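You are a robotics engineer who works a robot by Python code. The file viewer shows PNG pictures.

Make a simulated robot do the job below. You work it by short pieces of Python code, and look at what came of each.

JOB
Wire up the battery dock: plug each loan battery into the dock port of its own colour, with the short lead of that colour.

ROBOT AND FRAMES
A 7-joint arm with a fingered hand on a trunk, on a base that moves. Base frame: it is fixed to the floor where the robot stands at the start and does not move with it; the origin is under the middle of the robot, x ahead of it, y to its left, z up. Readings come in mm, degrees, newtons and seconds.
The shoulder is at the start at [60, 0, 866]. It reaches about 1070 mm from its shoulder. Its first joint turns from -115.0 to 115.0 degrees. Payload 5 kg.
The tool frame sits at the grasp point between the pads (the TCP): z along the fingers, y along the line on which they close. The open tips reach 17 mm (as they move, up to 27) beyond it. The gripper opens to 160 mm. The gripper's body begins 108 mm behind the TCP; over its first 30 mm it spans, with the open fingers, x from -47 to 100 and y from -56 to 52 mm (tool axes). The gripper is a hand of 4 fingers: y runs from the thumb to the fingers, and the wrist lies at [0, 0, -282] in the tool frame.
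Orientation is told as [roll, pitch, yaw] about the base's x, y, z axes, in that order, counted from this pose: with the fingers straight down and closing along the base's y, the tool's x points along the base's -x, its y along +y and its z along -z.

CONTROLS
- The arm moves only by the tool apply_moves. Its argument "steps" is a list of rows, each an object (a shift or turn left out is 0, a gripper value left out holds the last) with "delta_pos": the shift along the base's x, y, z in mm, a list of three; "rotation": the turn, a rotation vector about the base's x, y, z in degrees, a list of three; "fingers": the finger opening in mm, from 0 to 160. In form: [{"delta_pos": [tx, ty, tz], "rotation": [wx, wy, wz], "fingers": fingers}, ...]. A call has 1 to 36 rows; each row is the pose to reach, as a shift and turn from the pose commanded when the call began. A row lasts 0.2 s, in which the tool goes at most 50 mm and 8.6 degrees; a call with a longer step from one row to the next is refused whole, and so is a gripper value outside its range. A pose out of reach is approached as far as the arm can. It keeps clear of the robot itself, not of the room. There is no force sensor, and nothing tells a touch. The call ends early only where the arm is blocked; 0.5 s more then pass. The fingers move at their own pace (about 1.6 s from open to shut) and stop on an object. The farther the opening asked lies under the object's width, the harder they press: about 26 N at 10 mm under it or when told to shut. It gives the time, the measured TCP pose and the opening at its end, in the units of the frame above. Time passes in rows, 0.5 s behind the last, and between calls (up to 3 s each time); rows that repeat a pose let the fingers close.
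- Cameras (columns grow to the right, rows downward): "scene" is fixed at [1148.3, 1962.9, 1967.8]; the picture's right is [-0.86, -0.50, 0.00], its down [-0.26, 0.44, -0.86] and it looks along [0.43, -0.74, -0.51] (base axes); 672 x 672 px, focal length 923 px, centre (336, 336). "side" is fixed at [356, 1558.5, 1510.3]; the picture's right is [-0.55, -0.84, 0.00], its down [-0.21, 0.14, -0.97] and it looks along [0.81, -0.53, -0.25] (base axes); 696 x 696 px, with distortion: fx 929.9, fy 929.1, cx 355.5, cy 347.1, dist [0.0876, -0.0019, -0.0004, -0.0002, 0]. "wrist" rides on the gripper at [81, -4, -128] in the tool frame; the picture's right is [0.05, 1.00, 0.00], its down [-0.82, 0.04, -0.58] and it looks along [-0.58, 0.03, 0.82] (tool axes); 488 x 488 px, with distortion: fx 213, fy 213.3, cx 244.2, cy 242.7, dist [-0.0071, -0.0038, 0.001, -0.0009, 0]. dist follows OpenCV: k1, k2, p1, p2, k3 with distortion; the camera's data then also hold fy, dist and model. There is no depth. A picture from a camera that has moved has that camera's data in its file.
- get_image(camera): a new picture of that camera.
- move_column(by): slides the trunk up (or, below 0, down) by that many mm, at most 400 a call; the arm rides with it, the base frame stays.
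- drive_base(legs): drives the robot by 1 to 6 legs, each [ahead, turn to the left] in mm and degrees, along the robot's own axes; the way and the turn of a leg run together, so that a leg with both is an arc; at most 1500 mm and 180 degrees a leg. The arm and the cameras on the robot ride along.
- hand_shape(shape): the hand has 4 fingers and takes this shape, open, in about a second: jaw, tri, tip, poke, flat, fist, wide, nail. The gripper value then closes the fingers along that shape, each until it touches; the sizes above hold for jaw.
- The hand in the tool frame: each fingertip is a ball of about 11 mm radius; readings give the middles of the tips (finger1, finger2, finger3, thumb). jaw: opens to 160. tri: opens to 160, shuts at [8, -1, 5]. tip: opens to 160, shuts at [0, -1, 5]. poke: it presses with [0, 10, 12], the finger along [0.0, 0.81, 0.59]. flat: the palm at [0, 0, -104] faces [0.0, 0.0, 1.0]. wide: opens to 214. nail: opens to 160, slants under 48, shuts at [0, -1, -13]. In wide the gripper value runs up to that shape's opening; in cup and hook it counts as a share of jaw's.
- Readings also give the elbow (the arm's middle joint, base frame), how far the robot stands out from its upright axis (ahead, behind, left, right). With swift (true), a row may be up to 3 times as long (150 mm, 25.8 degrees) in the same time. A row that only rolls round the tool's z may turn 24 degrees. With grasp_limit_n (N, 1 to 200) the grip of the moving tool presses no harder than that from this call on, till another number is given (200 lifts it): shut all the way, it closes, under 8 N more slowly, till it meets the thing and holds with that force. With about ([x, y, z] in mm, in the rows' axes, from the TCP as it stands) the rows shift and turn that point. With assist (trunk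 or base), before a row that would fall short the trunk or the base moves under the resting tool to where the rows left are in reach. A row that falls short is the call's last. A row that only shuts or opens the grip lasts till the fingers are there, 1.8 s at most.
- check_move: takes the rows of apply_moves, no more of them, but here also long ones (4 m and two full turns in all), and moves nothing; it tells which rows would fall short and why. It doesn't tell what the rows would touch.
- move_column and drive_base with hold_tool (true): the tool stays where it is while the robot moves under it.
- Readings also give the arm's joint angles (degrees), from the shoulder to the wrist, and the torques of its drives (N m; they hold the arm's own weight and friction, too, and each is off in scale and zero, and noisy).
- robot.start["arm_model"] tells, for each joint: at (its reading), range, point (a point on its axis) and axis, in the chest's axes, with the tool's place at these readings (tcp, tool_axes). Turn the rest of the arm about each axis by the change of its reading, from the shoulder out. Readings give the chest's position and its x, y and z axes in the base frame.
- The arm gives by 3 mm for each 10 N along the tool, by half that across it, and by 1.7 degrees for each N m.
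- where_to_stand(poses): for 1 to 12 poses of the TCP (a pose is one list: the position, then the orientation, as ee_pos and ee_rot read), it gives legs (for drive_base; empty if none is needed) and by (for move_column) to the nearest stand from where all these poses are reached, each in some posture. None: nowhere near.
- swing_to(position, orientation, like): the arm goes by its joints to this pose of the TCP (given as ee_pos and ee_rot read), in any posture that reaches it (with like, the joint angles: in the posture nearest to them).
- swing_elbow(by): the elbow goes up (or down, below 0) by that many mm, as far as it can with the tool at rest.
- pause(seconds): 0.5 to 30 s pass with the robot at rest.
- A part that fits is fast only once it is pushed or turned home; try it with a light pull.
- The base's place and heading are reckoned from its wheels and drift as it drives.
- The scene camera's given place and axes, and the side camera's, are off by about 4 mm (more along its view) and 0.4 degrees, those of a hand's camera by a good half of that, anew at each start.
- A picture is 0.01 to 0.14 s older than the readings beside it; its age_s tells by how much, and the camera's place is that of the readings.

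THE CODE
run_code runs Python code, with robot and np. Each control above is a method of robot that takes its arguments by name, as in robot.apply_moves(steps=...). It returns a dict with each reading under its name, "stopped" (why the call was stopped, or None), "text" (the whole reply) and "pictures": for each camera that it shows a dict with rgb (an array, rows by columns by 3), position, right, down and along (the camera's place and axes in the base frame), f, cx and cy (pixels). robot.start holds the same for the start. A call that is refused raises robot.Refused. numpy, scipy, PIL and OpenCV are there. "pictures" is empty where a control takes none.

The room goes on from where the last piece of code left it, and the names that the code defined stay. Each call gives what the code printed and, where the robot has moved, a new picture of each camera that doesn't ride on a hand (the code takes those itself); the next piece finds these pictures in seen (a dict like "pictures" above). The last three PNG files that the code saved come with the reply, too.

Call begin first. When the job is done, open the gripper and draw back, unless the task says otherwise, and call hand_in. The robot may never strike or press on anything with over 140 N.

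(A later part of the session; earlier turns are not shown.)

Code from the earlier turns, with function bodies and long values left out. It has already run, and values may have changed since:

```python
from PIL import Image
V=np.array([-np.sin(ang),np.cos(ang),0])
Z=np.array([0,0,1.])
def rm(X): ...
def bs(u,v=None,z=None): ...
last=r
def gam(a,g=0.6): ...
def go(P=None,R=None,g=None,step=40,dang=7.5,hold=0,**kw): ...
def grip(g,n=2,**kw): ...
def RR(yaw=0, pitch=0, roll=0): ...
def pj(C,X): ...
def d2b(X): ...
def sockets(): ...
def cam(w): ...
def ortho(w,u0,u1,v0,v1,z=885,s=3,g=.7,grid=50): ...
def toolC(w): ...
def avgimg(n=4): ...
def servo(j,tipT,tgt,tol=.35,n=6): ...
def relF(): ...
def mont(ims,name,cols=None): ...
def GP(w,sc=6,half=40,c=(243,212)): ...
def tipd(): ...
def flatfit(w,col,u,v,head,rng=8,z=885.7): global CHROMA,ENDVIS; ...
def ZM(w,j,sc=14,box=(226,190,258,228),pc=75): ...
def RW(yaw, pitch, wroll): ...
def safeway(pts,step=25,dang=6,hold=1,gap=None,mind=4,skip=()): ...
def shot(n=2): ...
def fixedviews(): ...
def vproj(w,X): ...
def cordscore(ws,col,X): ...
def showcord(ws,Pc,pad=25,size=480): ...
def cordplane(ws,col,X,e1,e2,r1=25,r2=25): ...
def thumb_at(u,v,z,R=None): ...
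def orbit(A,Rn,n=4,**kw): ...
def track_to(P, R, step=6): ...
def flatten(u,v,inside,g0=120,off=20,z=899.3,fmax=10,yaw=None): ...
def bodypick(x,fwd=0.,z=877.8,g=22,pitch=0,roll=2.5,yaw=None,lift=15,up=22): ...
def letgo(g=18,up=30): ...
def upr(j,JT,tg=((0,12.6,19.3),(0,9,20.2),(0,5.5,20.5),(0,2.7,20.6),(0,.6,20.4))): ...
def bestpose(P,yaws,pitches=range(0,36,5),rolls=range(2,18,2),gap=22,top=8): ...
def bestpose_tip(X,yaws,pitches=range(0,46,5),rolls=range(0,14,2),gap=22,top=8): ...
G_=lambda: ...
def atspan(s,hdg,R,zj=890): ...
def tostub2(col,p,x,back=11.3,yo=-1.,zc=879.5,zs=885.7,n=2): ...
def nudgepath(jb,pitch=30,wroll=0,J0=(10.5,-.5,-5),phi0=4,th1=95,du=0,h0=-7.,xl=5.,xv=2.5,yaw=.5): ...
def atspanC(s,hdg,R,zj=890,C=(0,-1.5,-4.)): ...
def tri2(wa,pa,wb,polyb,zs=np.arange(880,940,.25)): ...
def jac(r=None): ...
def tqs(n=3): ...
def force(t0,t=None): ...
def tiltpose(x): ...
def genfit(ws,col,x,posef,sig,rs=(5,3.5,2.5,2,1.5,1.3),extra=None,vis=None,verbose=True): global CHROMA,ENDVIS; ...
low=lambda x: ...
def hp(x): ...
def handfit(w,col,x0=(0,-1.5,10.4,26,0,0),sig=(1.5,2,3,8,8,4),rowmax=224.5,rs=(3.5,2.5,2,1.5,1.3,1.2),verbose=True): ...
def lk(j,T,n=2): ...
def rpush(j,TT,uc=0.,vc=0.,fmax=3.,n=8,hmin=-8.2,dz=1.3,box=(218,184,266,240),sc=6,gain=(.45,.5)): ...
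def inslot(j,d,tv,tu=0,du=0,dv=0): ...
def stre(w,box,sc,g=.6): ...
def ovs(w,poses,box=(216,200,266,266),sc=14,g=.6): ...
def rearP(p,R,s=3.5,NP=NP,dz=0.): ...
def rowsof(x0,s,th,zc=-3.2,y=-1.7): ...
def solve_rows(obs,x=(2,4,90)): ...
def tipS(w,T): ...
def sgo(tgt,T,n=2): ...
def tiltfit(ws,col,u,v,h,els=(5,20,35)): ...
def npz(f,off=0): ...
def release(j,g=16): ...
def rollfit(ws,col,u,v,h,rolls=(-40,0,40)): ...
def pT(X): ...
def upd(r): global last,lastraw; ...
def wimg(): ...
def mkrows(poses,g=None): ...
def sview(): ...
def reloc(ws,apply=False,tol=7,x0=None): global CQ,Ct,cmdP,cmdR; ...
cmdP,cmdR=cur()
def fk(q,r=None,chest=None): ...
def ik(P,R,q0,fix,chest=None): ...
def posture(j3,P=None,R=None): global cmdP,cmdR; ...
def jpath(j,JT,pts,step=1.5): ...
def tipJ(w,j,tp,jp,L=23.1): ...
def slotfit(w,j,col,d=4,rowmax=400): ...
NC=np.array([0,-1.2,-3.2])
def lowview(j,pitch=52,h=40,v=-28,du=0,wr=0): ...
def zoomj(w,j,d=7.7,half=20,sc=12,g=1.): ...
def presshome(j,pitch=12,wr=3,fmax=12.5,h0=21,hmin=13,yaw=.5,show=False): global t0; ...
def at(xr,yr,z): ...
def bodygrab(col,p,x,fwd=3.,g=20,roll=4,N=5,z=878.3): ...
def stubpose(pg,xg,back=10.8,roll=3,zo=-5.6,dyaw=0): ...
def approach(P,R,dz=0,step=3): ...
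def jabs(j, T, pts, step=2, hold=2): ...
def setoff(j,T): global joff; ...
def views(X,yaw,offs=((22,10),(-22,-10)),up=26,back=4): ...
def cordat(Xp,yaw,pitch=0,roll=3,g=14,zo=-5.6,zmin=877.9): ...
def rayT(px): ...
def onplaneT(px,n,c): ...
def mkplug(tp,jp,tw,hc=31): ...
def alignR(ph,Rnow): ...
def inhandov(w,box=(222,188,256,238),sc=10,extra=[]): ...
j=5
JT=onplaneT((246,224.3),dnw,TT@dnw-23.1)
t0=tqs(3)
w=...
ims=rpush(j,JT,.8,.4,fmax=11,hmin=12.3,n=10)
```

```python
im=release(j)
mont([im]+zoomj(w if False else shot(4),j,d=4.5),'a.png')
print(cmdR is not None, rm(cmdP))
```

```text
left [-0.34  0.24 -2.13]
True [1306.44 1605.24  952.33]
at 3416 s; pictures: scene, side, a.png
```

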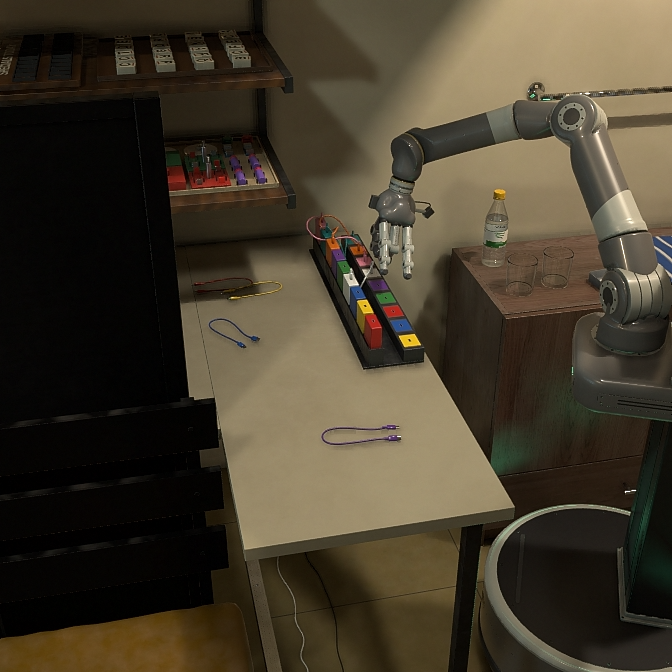

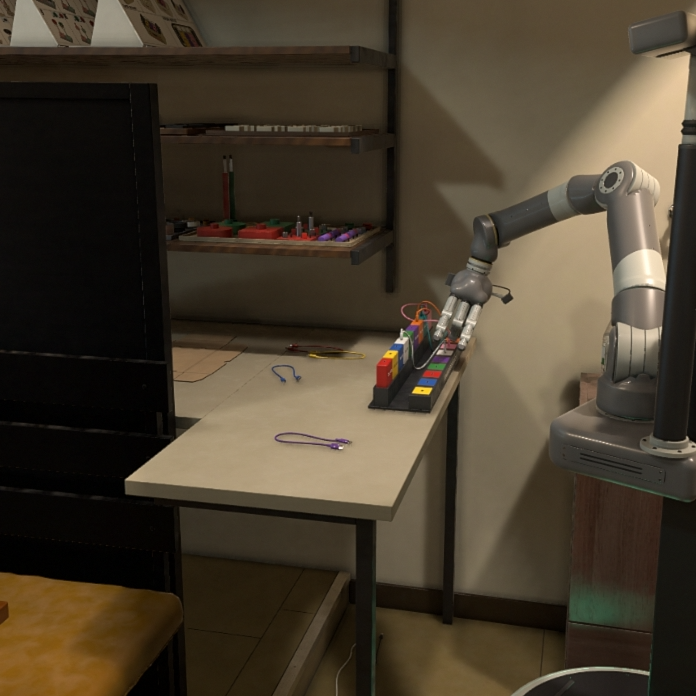

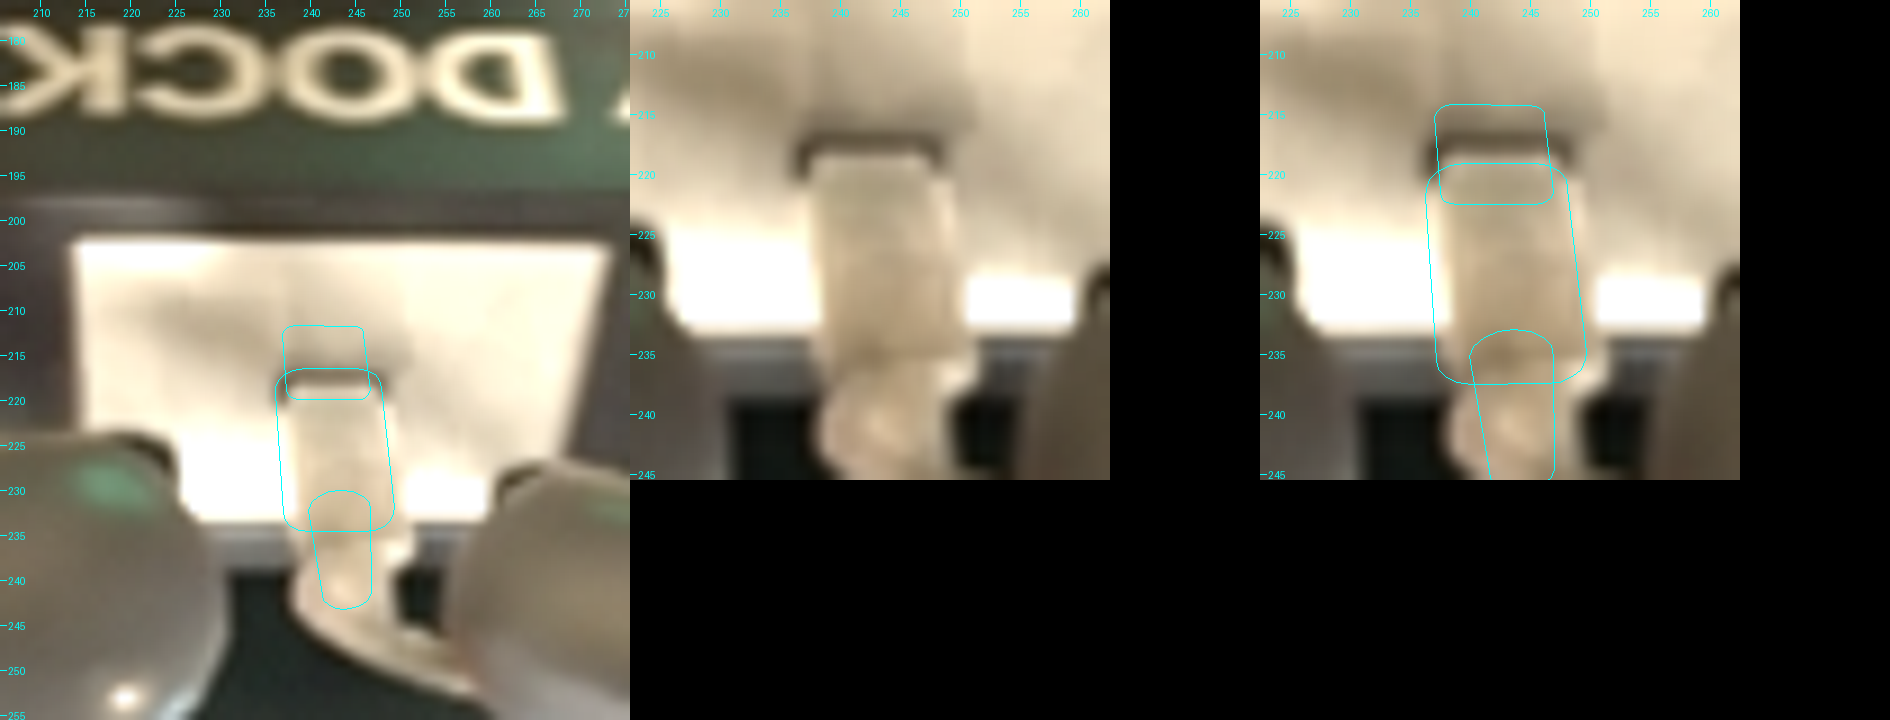

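```python
def press2(j,pitch=12,wr=4,fmax=12,h0=24,hmin=13,yaw=.5,g=5):
    global t0
    Rp=RW(yaw,pitch,wr);P=d2b(sockets()[j]+[0,0,h0+7])-Rp@NC
    safeway([(P+Z*8,Rp),(P,Rp)],step=10,dang=4,skip=(j,));grip(g,4);print('tipd',tipd())
    w,t_=servo(j,NC,(0,0,h0),tol=.3);print(t_);t0=tqs(3)
    ims=[ZM(w,j,5,(222,196,266,250))]+rpush(j,NC,0,0,fmax=fmax,n=14,hmin=hmin,box=(222,196,266,250),sc=5)
    return ims
print(NC)
ims=press2(j)
mont(ims,'a.png',7)
```

```text
[ 0.  -1.2 -3.2]
min dock ('plug6', 16.6, [0, -39, -13]) [1301.82 1624.9   948.65] furn ('shelf1', 161.0, [-52, 0, -137]) [1301.82 1624.9   956.65]
tipd 26.700000000000003
[-0.1  -0.03 24.13]
[ 0.02 -0.3  23.66] [ 0.09  0.49 -0.75] 26.6
[ 0.13 -0.33 22.45] [ 0.08 -0.15 -0.46] 26.6
[ 0.18  0.52 21.61] [ 0.48  0.33 -2.56] 26.6
[ 0.08  0.68 20.83] [ 0.62 -0.41 -2.97] 26.200000000000003
[-0.46  0.51 20.2 ] [ 0.77 -1.04 -3.99] 26.200000000000003
[ 0.06  0.13 19.16] [ 0.62 -0.17 -5.14] 25.8
[-0.08  0.32 18.68] [ 1.25 -0.1  -6.96] 25.8
[-0.29  0.46 18.44] [ 1.09 -0.19 -7.26] 25.8
[-0.04 -0.53 17.4 ] [ 1.33  0.45 -8.77] 25.200000000000003
[ 0.93 -0.38 14.77] [ 0.39 -0.57 -6.45] 24.1
[ 0.92 -0.2  14.58] [ 0.32 -0.67 -6.36] 24.1
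[ 0.89 -0.01 14.29] [ 0.9   0.44 -9.29] 24.1
[ 0.42  0.1  13.78] [-0.41 -0.03 -9.18] 24.6
STOP None err [ 1.65 -0.81  8.34] 0.6247883617039348 [55.6, 42.5, 43.2, 83.0, -37.6, 68.7, -147.3]
[ 0.13  0.15 13.28] [ -0.63   0.41 -10.89] 23.6
at 3431 s; pictures: scene, side, a.png
```

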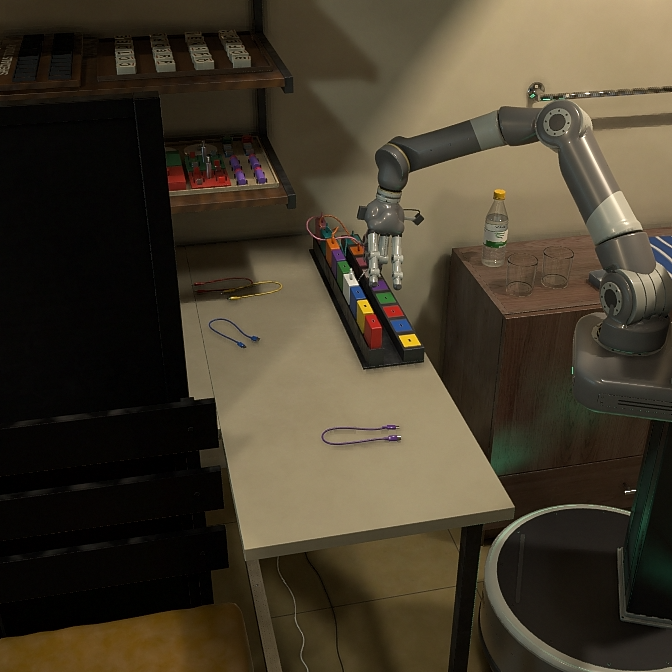

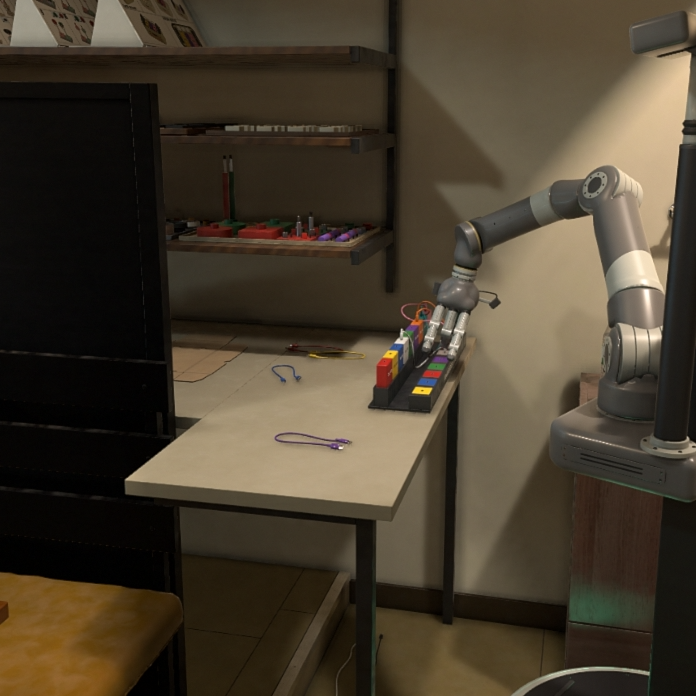

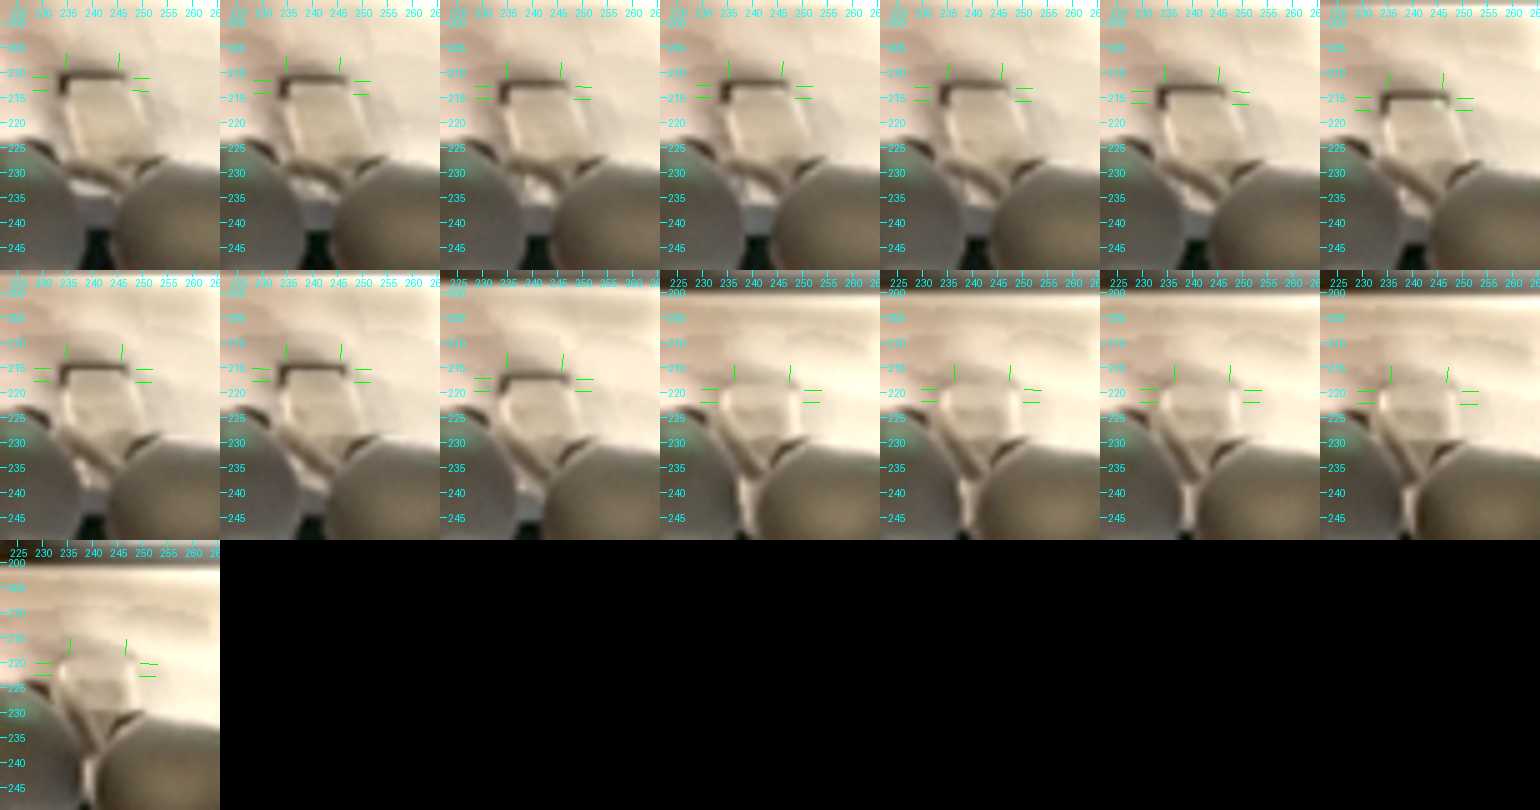

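```python
im=release(j)
w=lowview(j)
mont([im]+zoomj(w,j),'a.png')
Image.fromarray(w['rgb']).resize((976,976),Image.BICUBIC).save('b.png')
```

```text
left [-2.22 -0.15  0.29]
min dock ('plug5', 23.9, [0, -20, -14]) [1301.51 1601.6   952.2 ] furn ('cabinet', 136.6, [88, -4, -137]) [1303.48 1596.24  960.69]
Traceback (most recent call last):
  File "code518", line 4, in <module>
    Image.fromarray(w['rgb']).resize((976,976),Image.BICUBIC).save('b.png')
    ~~~~~~~~~~~~~~~^^^^^^^^^^
TypeError: Cannot handle this data type: (1, 1, 3), <f8
at 3440 s; pictures: scene, side, a.png
```

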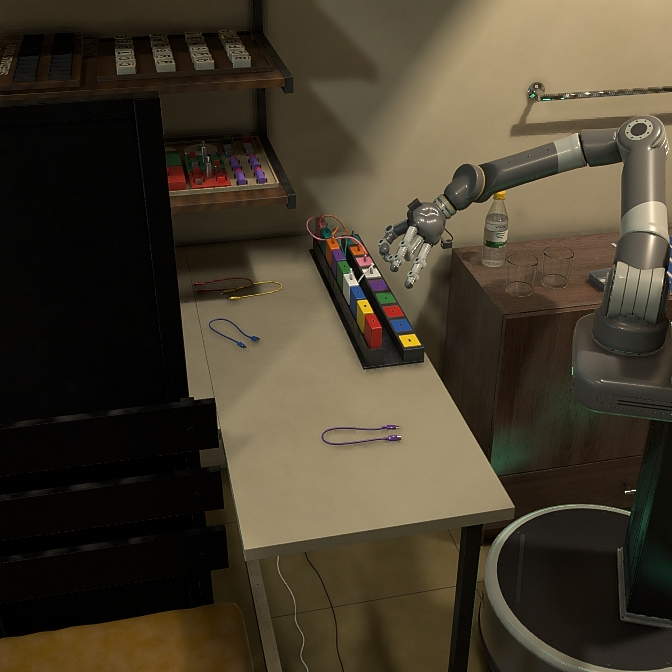

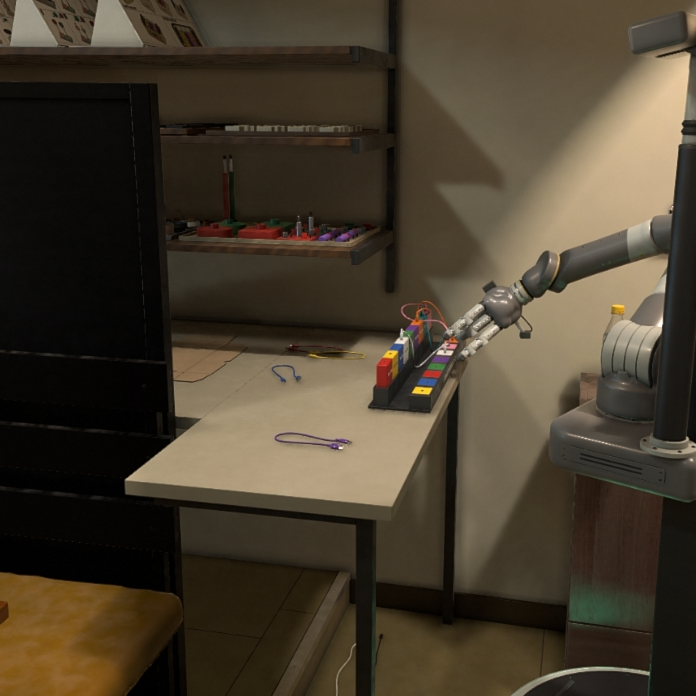

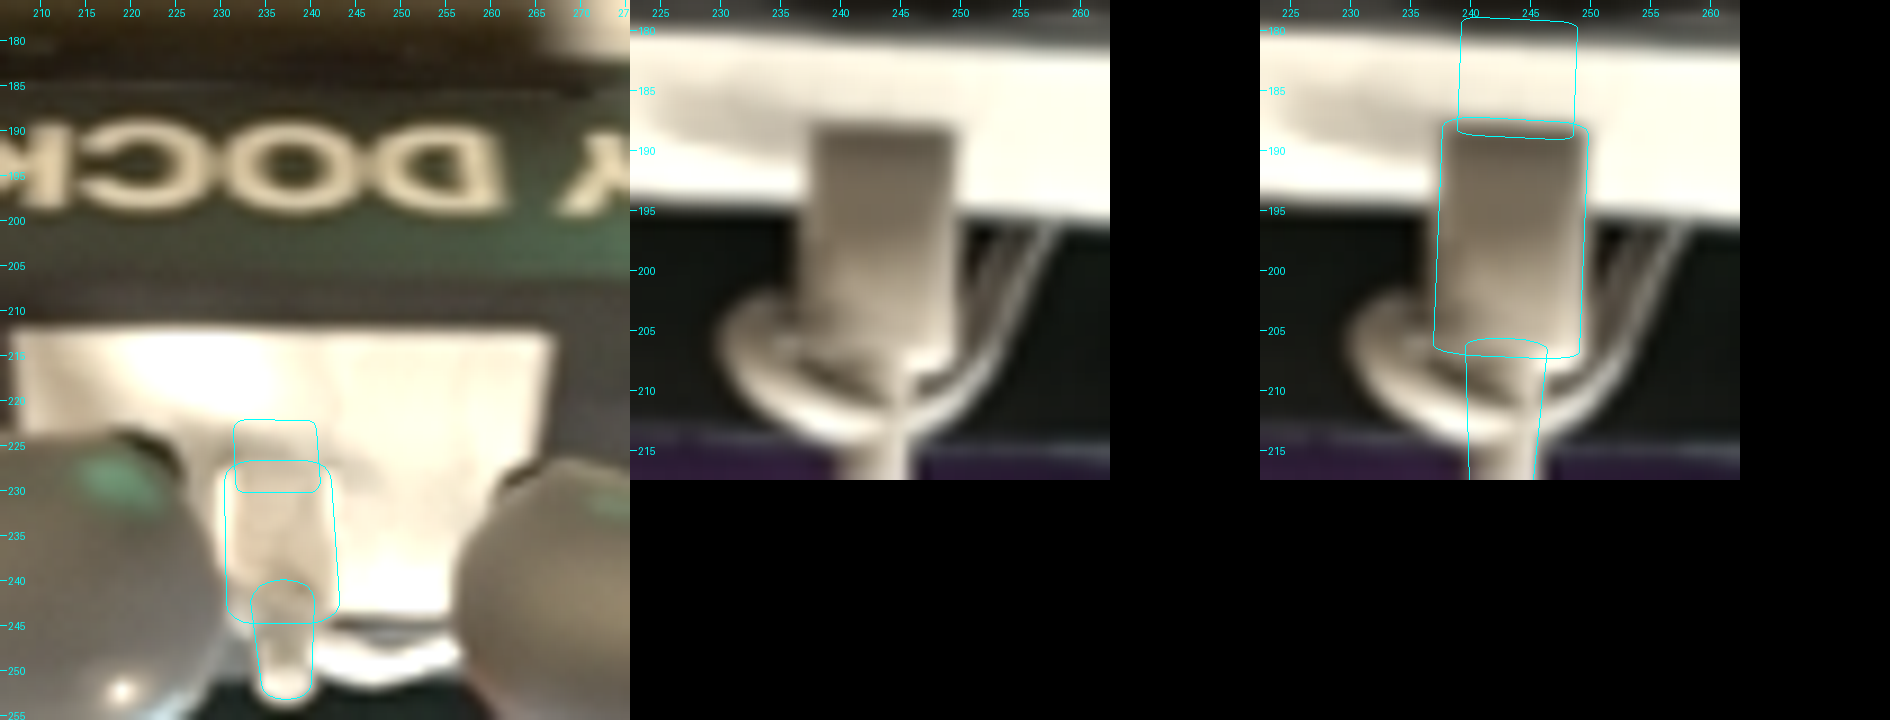

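```python
safeway([(cmdP+Z*50,cmdR),(bs(1230,1610,1075),RR(.5,10,0)),(bs(900,1700,1060),RR(.5,0,0)),(bs(720,1760,960),RR(-3,0,0))],step=35,dang=6,hold=2)
print(last['joint angles'])
w=avgimg(3)
Image.fromarray(ortho(w,640,800,1680,1900,z=885,s=4)).save('a.png')
```

```text
min dock ('bar', 47.2, [30, 124, -14]) [1303.48 1596.24  985.69] furn ('cabinet', 148.6, [88, -4, -137]) [1303.48 1596.24  985.69]
[1.4, 38.5, 54.0, 89.9, -55.7, 81.4, -76.4]
at 3445 s; pictures: scene, side, a.png
```

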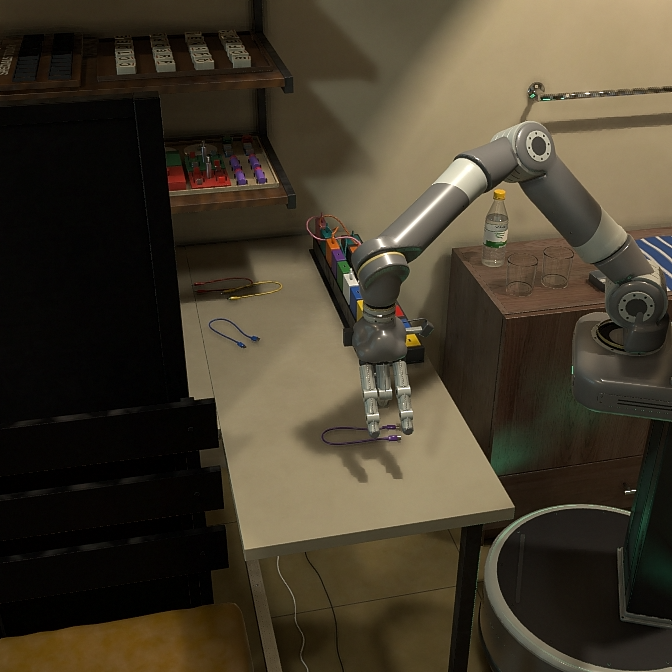

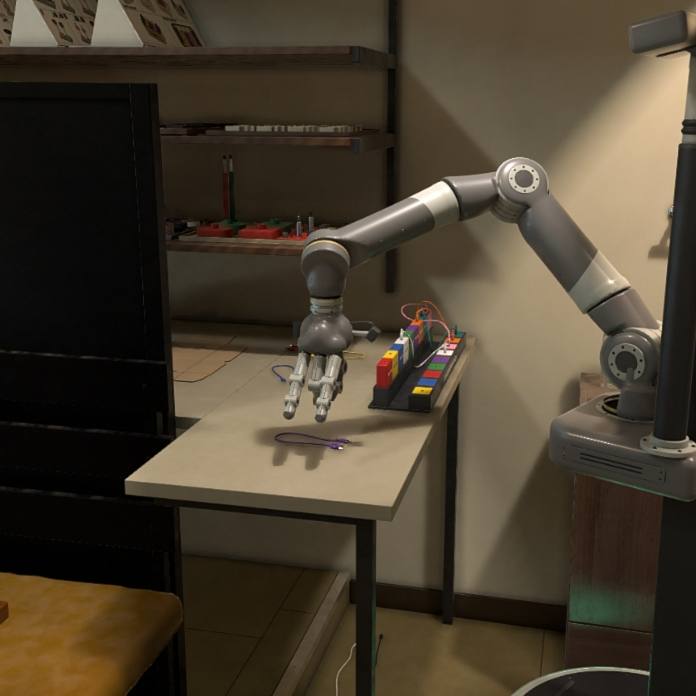

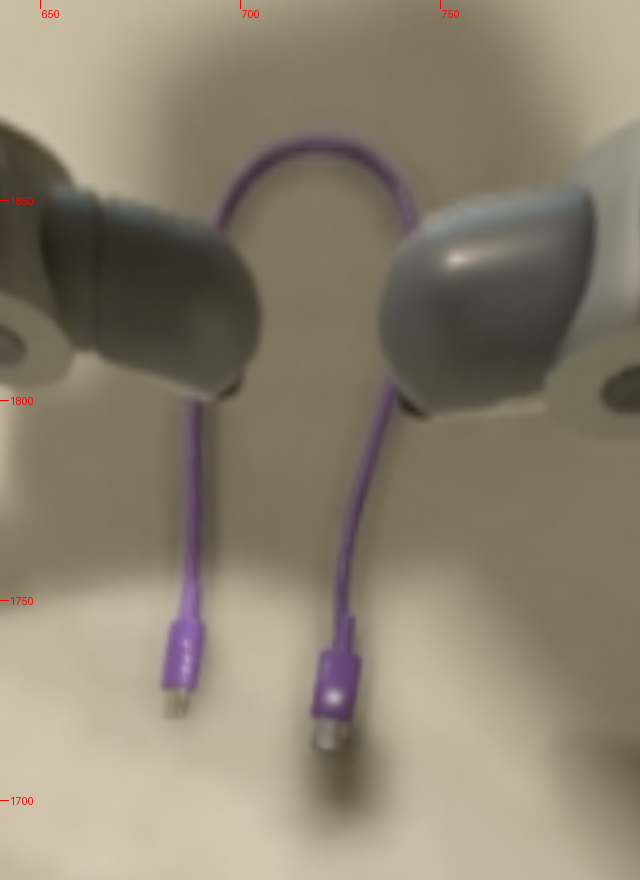

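```python
col='purple'
ws=views(bs(725,1738,885),-2,offs=((0,10),(0,-2)))
p,x=rollfit(ws,col,724,1729,262)
Jw=p[0]-15.4*p[1][:,0];print('J',rm(Jw))
ims=[]
for w in ws:
    c=np.round(pj(cam(w),Jw)).astype(int);ims.append(ovs(w,[p],box=(c[0]-22,c[1]-30,c[0]+22,c[1]+28),sc=10))
ims.append(ortho(ws[1],705,745,1705,1770,z=884.5,s=9,grid=10))
mont(ims,'a.png')
```

```text
min dock ('holder', 131.5, [0, -62, -47]) [ 725.14 1742.    911.  ] furn ('panel', 275.1, [-52, 0, -137]) [ 720.73 1757.43  953.  ]
min dock ('holder', 134.9, [0, -62, -47]) [ 725.14 1742.    911.  ] furn ('chair', 283.7, [-52, 0, -137]) [ 725.14 1742.    911.  ]
fit [ 724.74 1727.63  886.48  261.31   -0.08  -20.6 ] 112.9
fit [ 724.67 1727.65  886.05  260.85   -0.01   -8.86] 116.2
fit [ 724.65 1727.73  885.9   260.89   -0.09    4.56] 113.0
J [ 725.89 1735.25  886.05]
at 3449 s; pictures: scene, side, a.png
```

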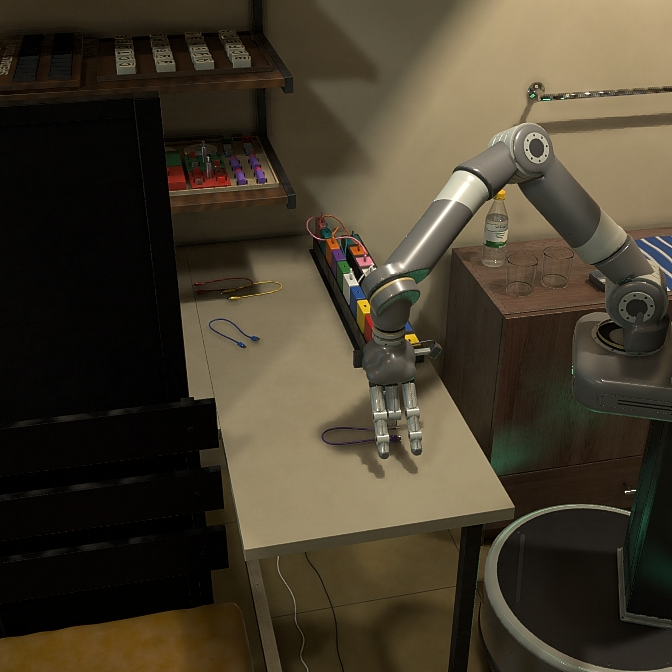

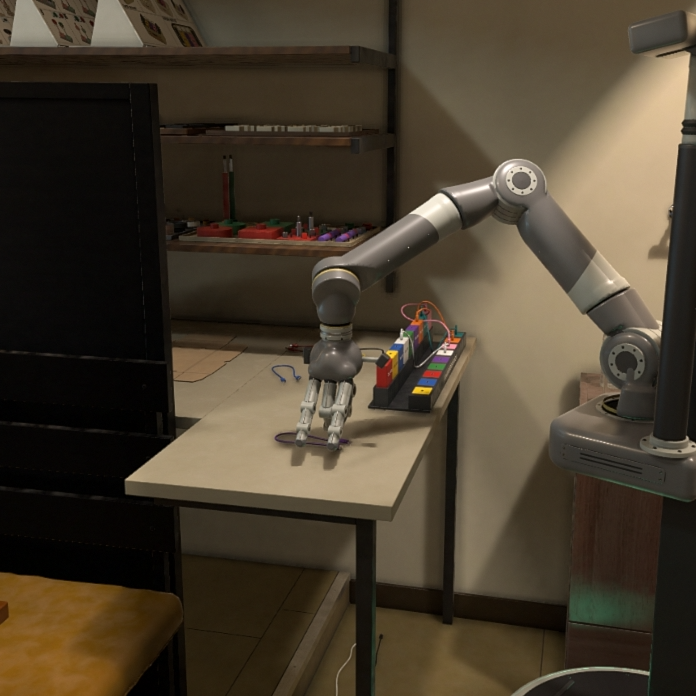

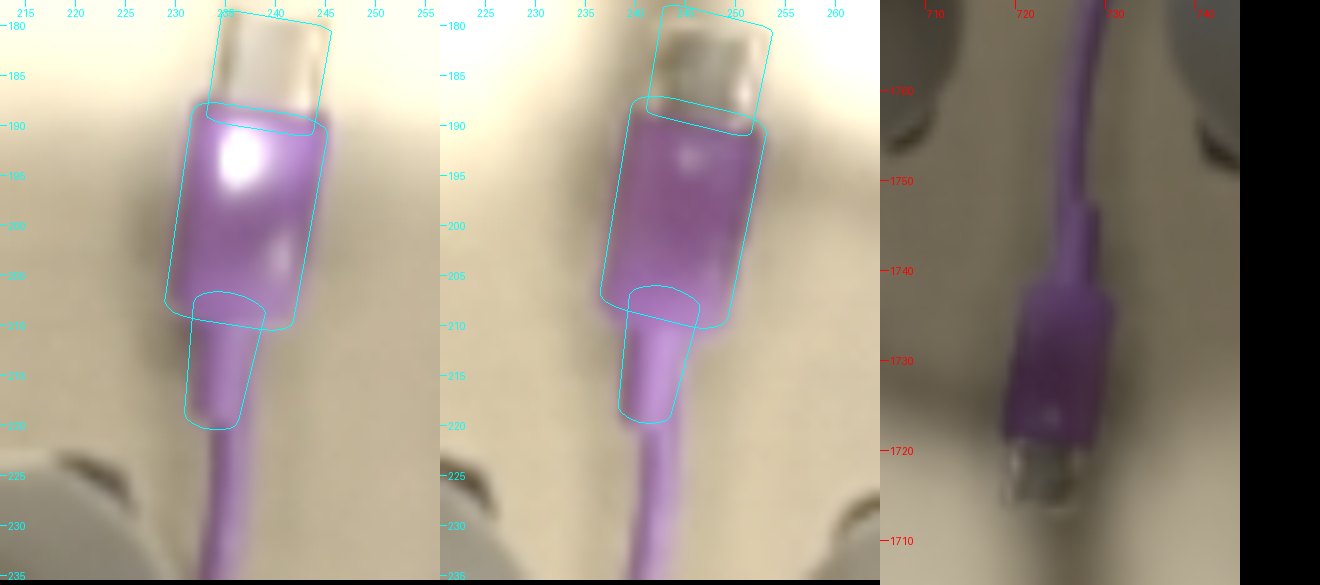

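```python
Xp=bs(726.1,1748.4,884.3)
w=cordat(Xp,-1)
p2,x2=flatfit(w,col,x[0],x[1],x[3],rng=3);Pm,Rm=toolC(w);print('J in tool',Rm.T@(p2[0]-15.4*p2[1][:,0]-Pm))
mont([GP(w)],'a.png')
```

```text
min dock ('holder', 136.3, [0, -62, -47]) [ 724.66 1748.61  893.92] furn ('chair', 275.2, [-52, 0, -137]) [ 724.66 1748.61  893.92]
min dock ('holder', 135.8, [0, -62, -47]) [ 724.66 1748.61  882.92] furn ('chair', 274.2, [-52, 0, -137]) [ 724.66 1748.61  882.92]
[ 725.09 1748.55  879.  ] pinch pt [ 0.12 -0.73 -5.34] J [13.27 -0.67 -7.11]
coarse 0.93 [ 723.2  1729.01  885.7 ] 260.84793293624085
flat [ 724.66 1728.13  261.95] 73.3
J in tool [12.77 -0.52 -6.75]
at 3453 s; pictures: scene, side, a.png
```

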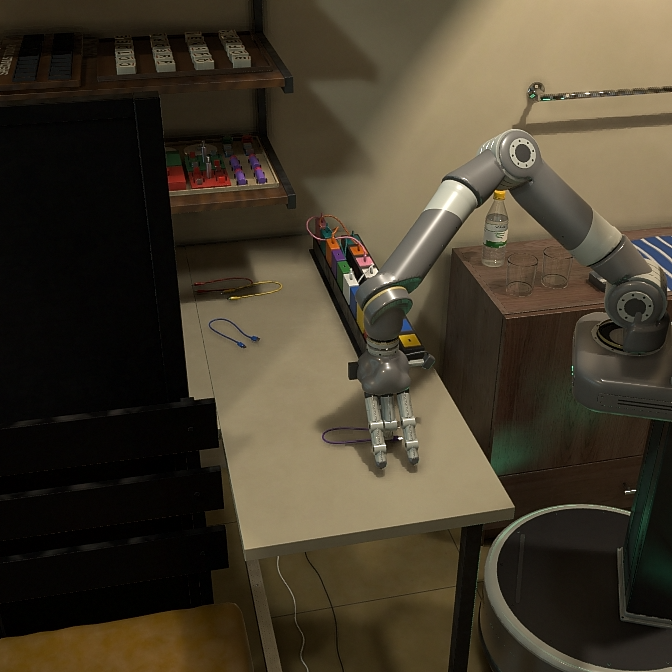

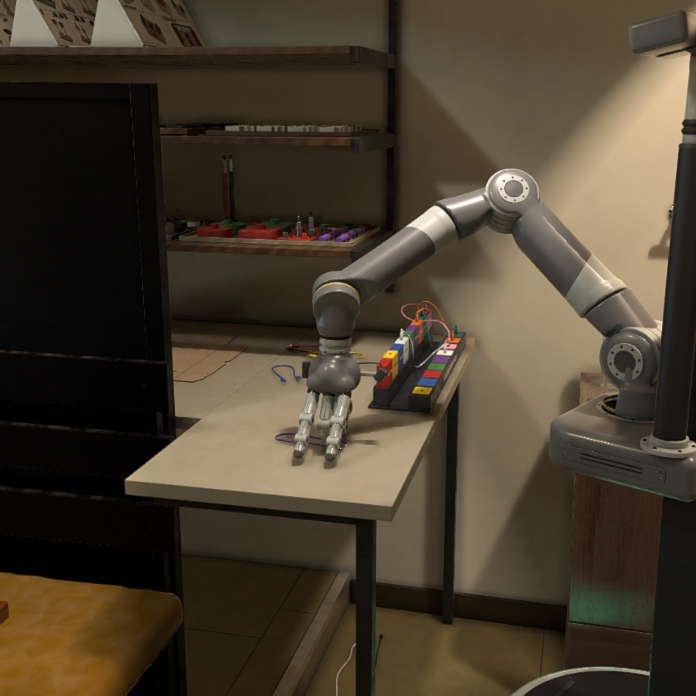

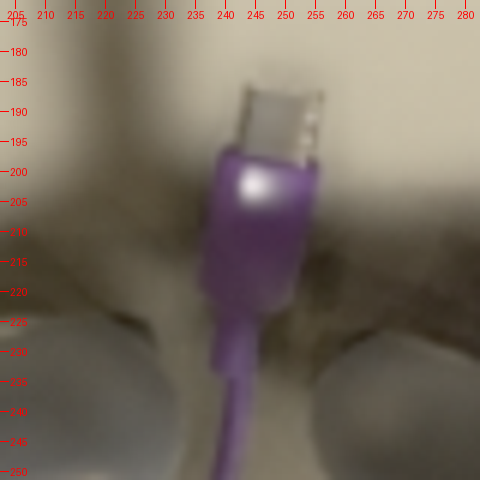

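```python
Q=cmdP.copy();go(Q+Z*3+V*.7,step=3,hold=1);go(Q+V*.7,step=3,hold=1)
w=avgimg(2);p2,x2=flatfit(w,col,x[0],x[1],x[3],rng=3);Pm,Rm=toolC(w);print('J in tool',Rm.T@(p2[0]-15.4*p2[1][:,0]-Pm))
ims=[GP(w)]
grip(0,4,grasp_limit_n=5);ims.append(GP(wimg()));print('shut',tipd())
go(cmdP+Z*40,step=5,hold=2);ims.append(GP(wimg()));print(tipd())
mont(ims,'a.png')
```

```text
coarse 0.93 [ 723.25 1727.6   885.7 ] 260.84793293624085
flat [ 725.03 1727.94  262.01] 75.6
J in tool [13.18 -0.63 -6.26]
shut 19.3
19.3
at 3459 s; pictures: scene, side, a.png
```

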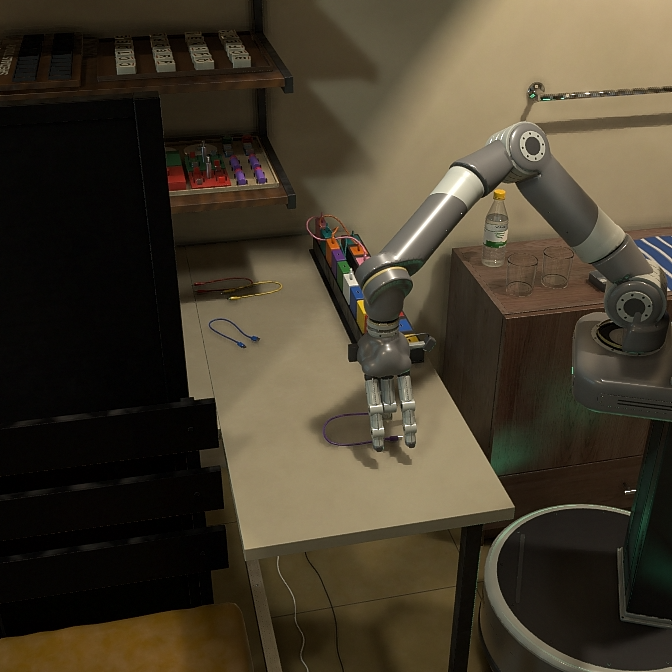

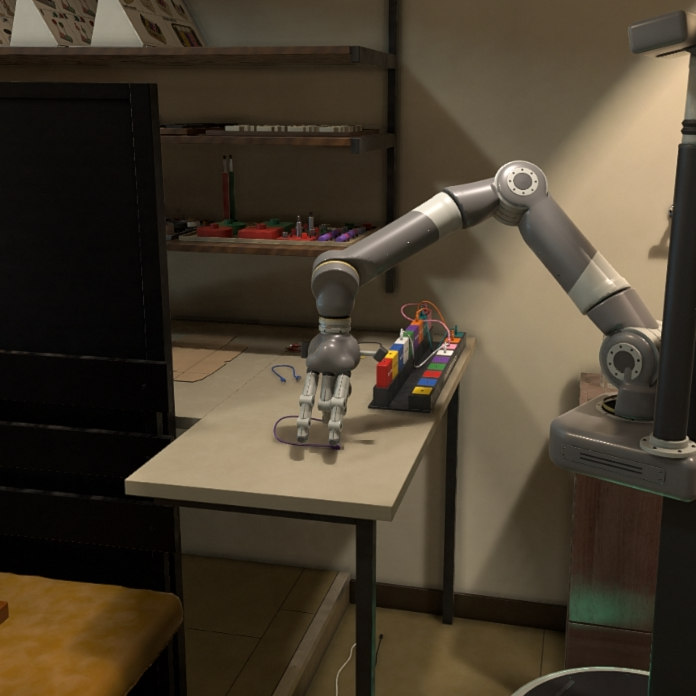

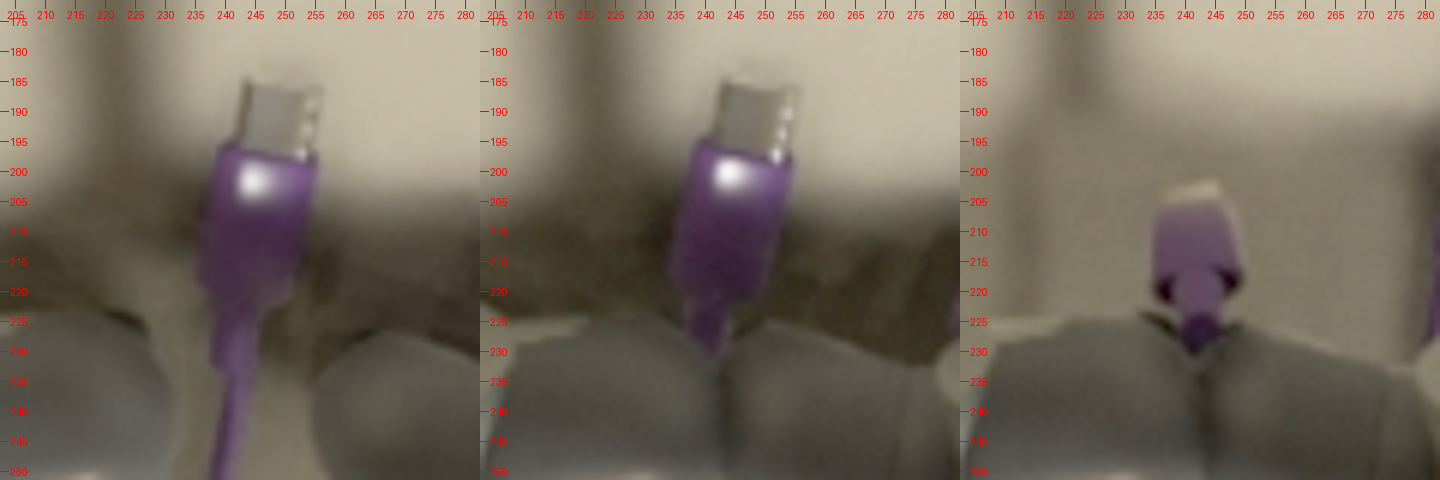

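```python
R1=RR(-1,0,3)
safeway([(bs(740,1770,990),R1),(bs(830,1860,1030),RW(.5,6,4)),(bs(980,1900,1040),RW(.5,12,6)),(bs(1080,1880,1040),RW(.5,16,8))],step=22,dang=3,hold=2)
w=avgimg(2);print(tipd(),last['joint angles'])
mont([GP(w),np.array(Image.fromarray(gam(w['rgb'],.8)))],'a.png')
```

```text
min dock ('bats', 131.1, [30, 100, 4]) [1080. 1880. 1040.] furn ('shelf1', 53.5, [0, 0, -290]) [1080. 1880. 1040.]
19.3 [24.6, 49.9, 53.0, 57.6, -52.7, 86.3, -123.2]
at 3465 s; pictures: scene, side, a.png
```

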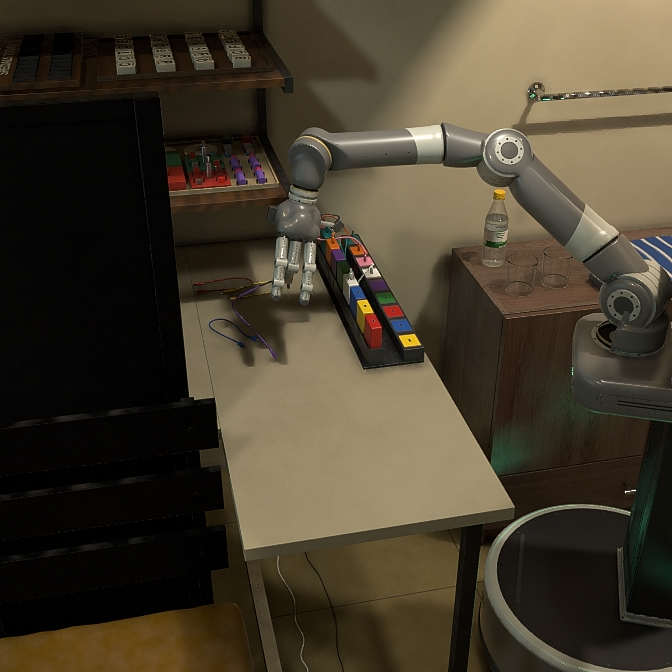

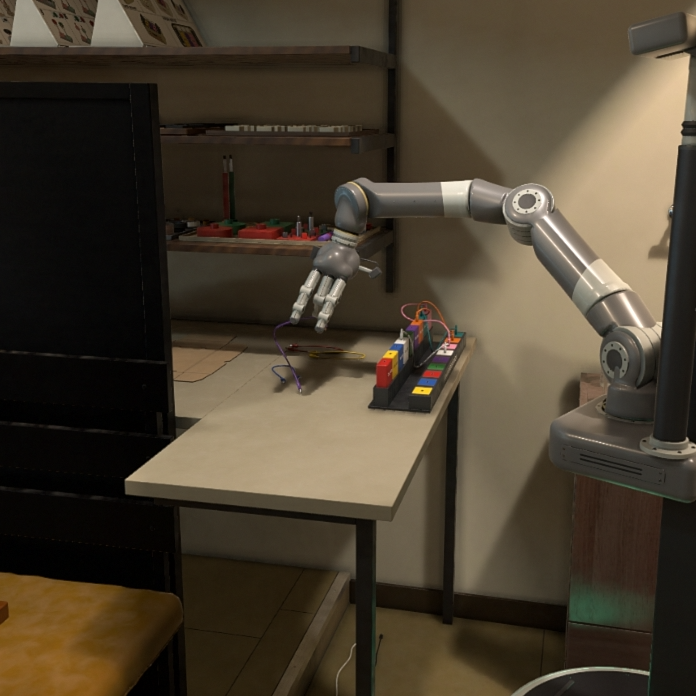

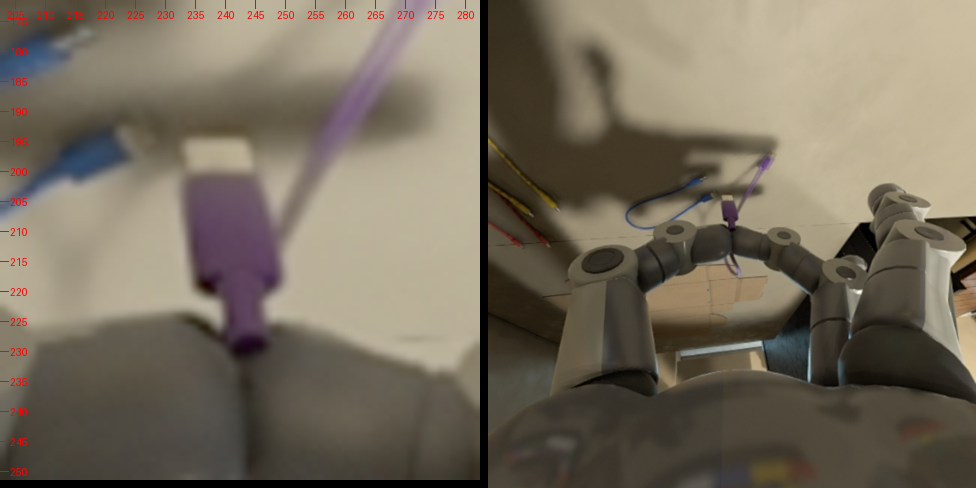

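```python
j=14;JT=np.array([13.0,-.5,-4.]);Rh=RW(.5,22,12)
P=d2b(sockets()[j]+[0,-10,40])-Rh@JT
safeway([(bs(1130,1815,1030),RW(.5,20,9)),(bs(1220,1750,1035),Rh),(P,Rh)],step=16,dang=3,hold=2,skip=(j,))
setoff(j,JT);w=shot(3);print(tipd(),last['joint angles'])
mont([GP(w),np.array(Image.fromarray(gam(w['rgb'],.8)))],'a.png')
```

```text
min dock ('plug12', 23.2, [30, 100, 4]) [1274.83 1724.53 1026.3 ] furn ('shelf1', 22.7, [-20, -26, -125]) [1155.71 1796.43 1031.43]
joff [ 1.9   0.06 -1.03] [ -1.9  -10.05  41.11]
19.3 [54.8, 53.0, 59.4, 62.4, -46.9, 86.5, -147.6]
at 3470 s; pictures: scene, side, a.png
```

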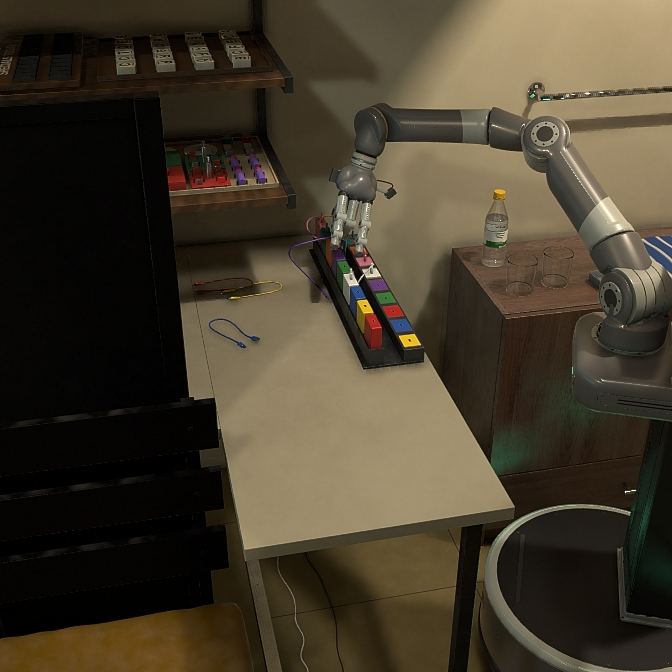

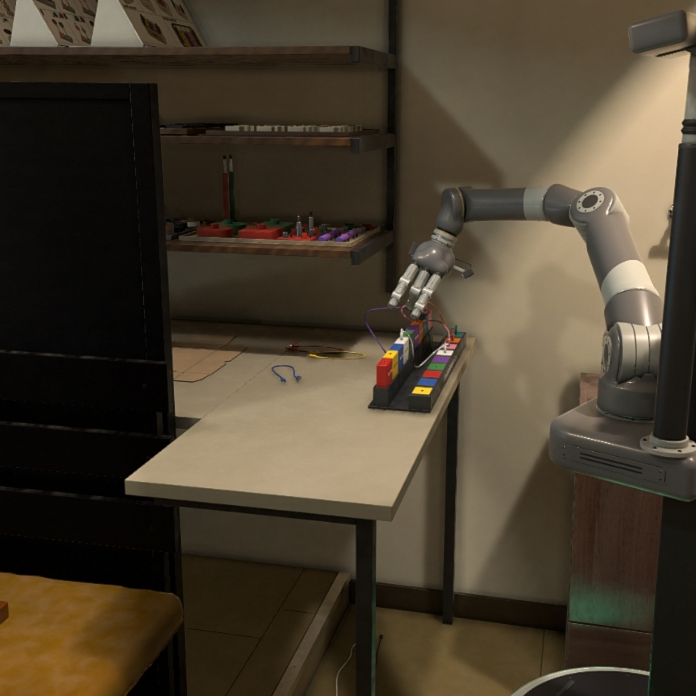

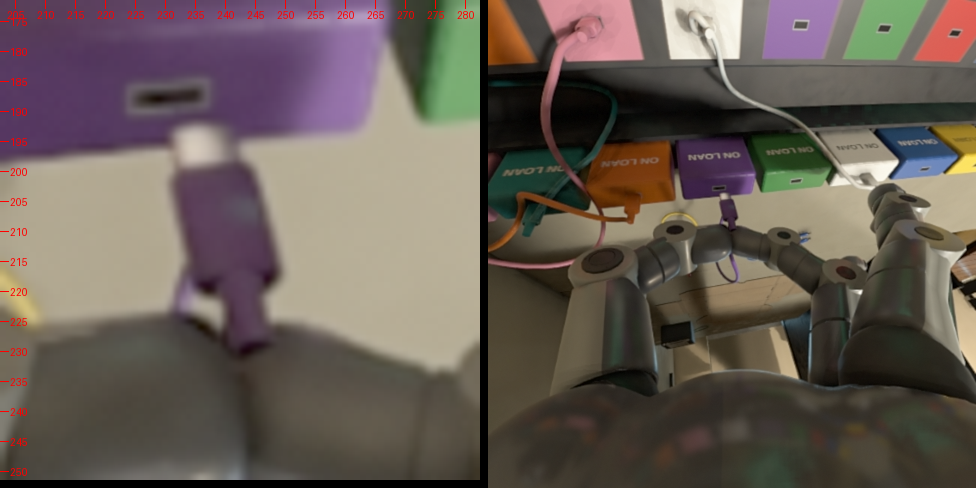

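```python
Rl=RW(.5,16,6)
safeway([(bs(1240,1730,1070),Rh),(bs(1130,1780,1150),RW(.5,18,6)),(bs(1040,1870,1210),Rl)],step=20,dang=3,hold=4,skip=(j,))
print(tipd(),last['joint angles'])
w=avgimg(2);mont([GP(w),np.array(Image.fromarray(gam(w['rgb'],.8)))],'a.png')
```

```text
min dock ('plug12', 32.7, [30, 100, 4]) [1289.8  1715.43 1031.56] furn ('shelf1', 47.1, [0, -61, -47]) [1118.75 1791.25 1157.5 ]
19.3 [11.3, 45.5, 48.4, 32.6, -64.2, 116.2, -137.3]
at 3476 s; pictures: scene, side, a.png
```

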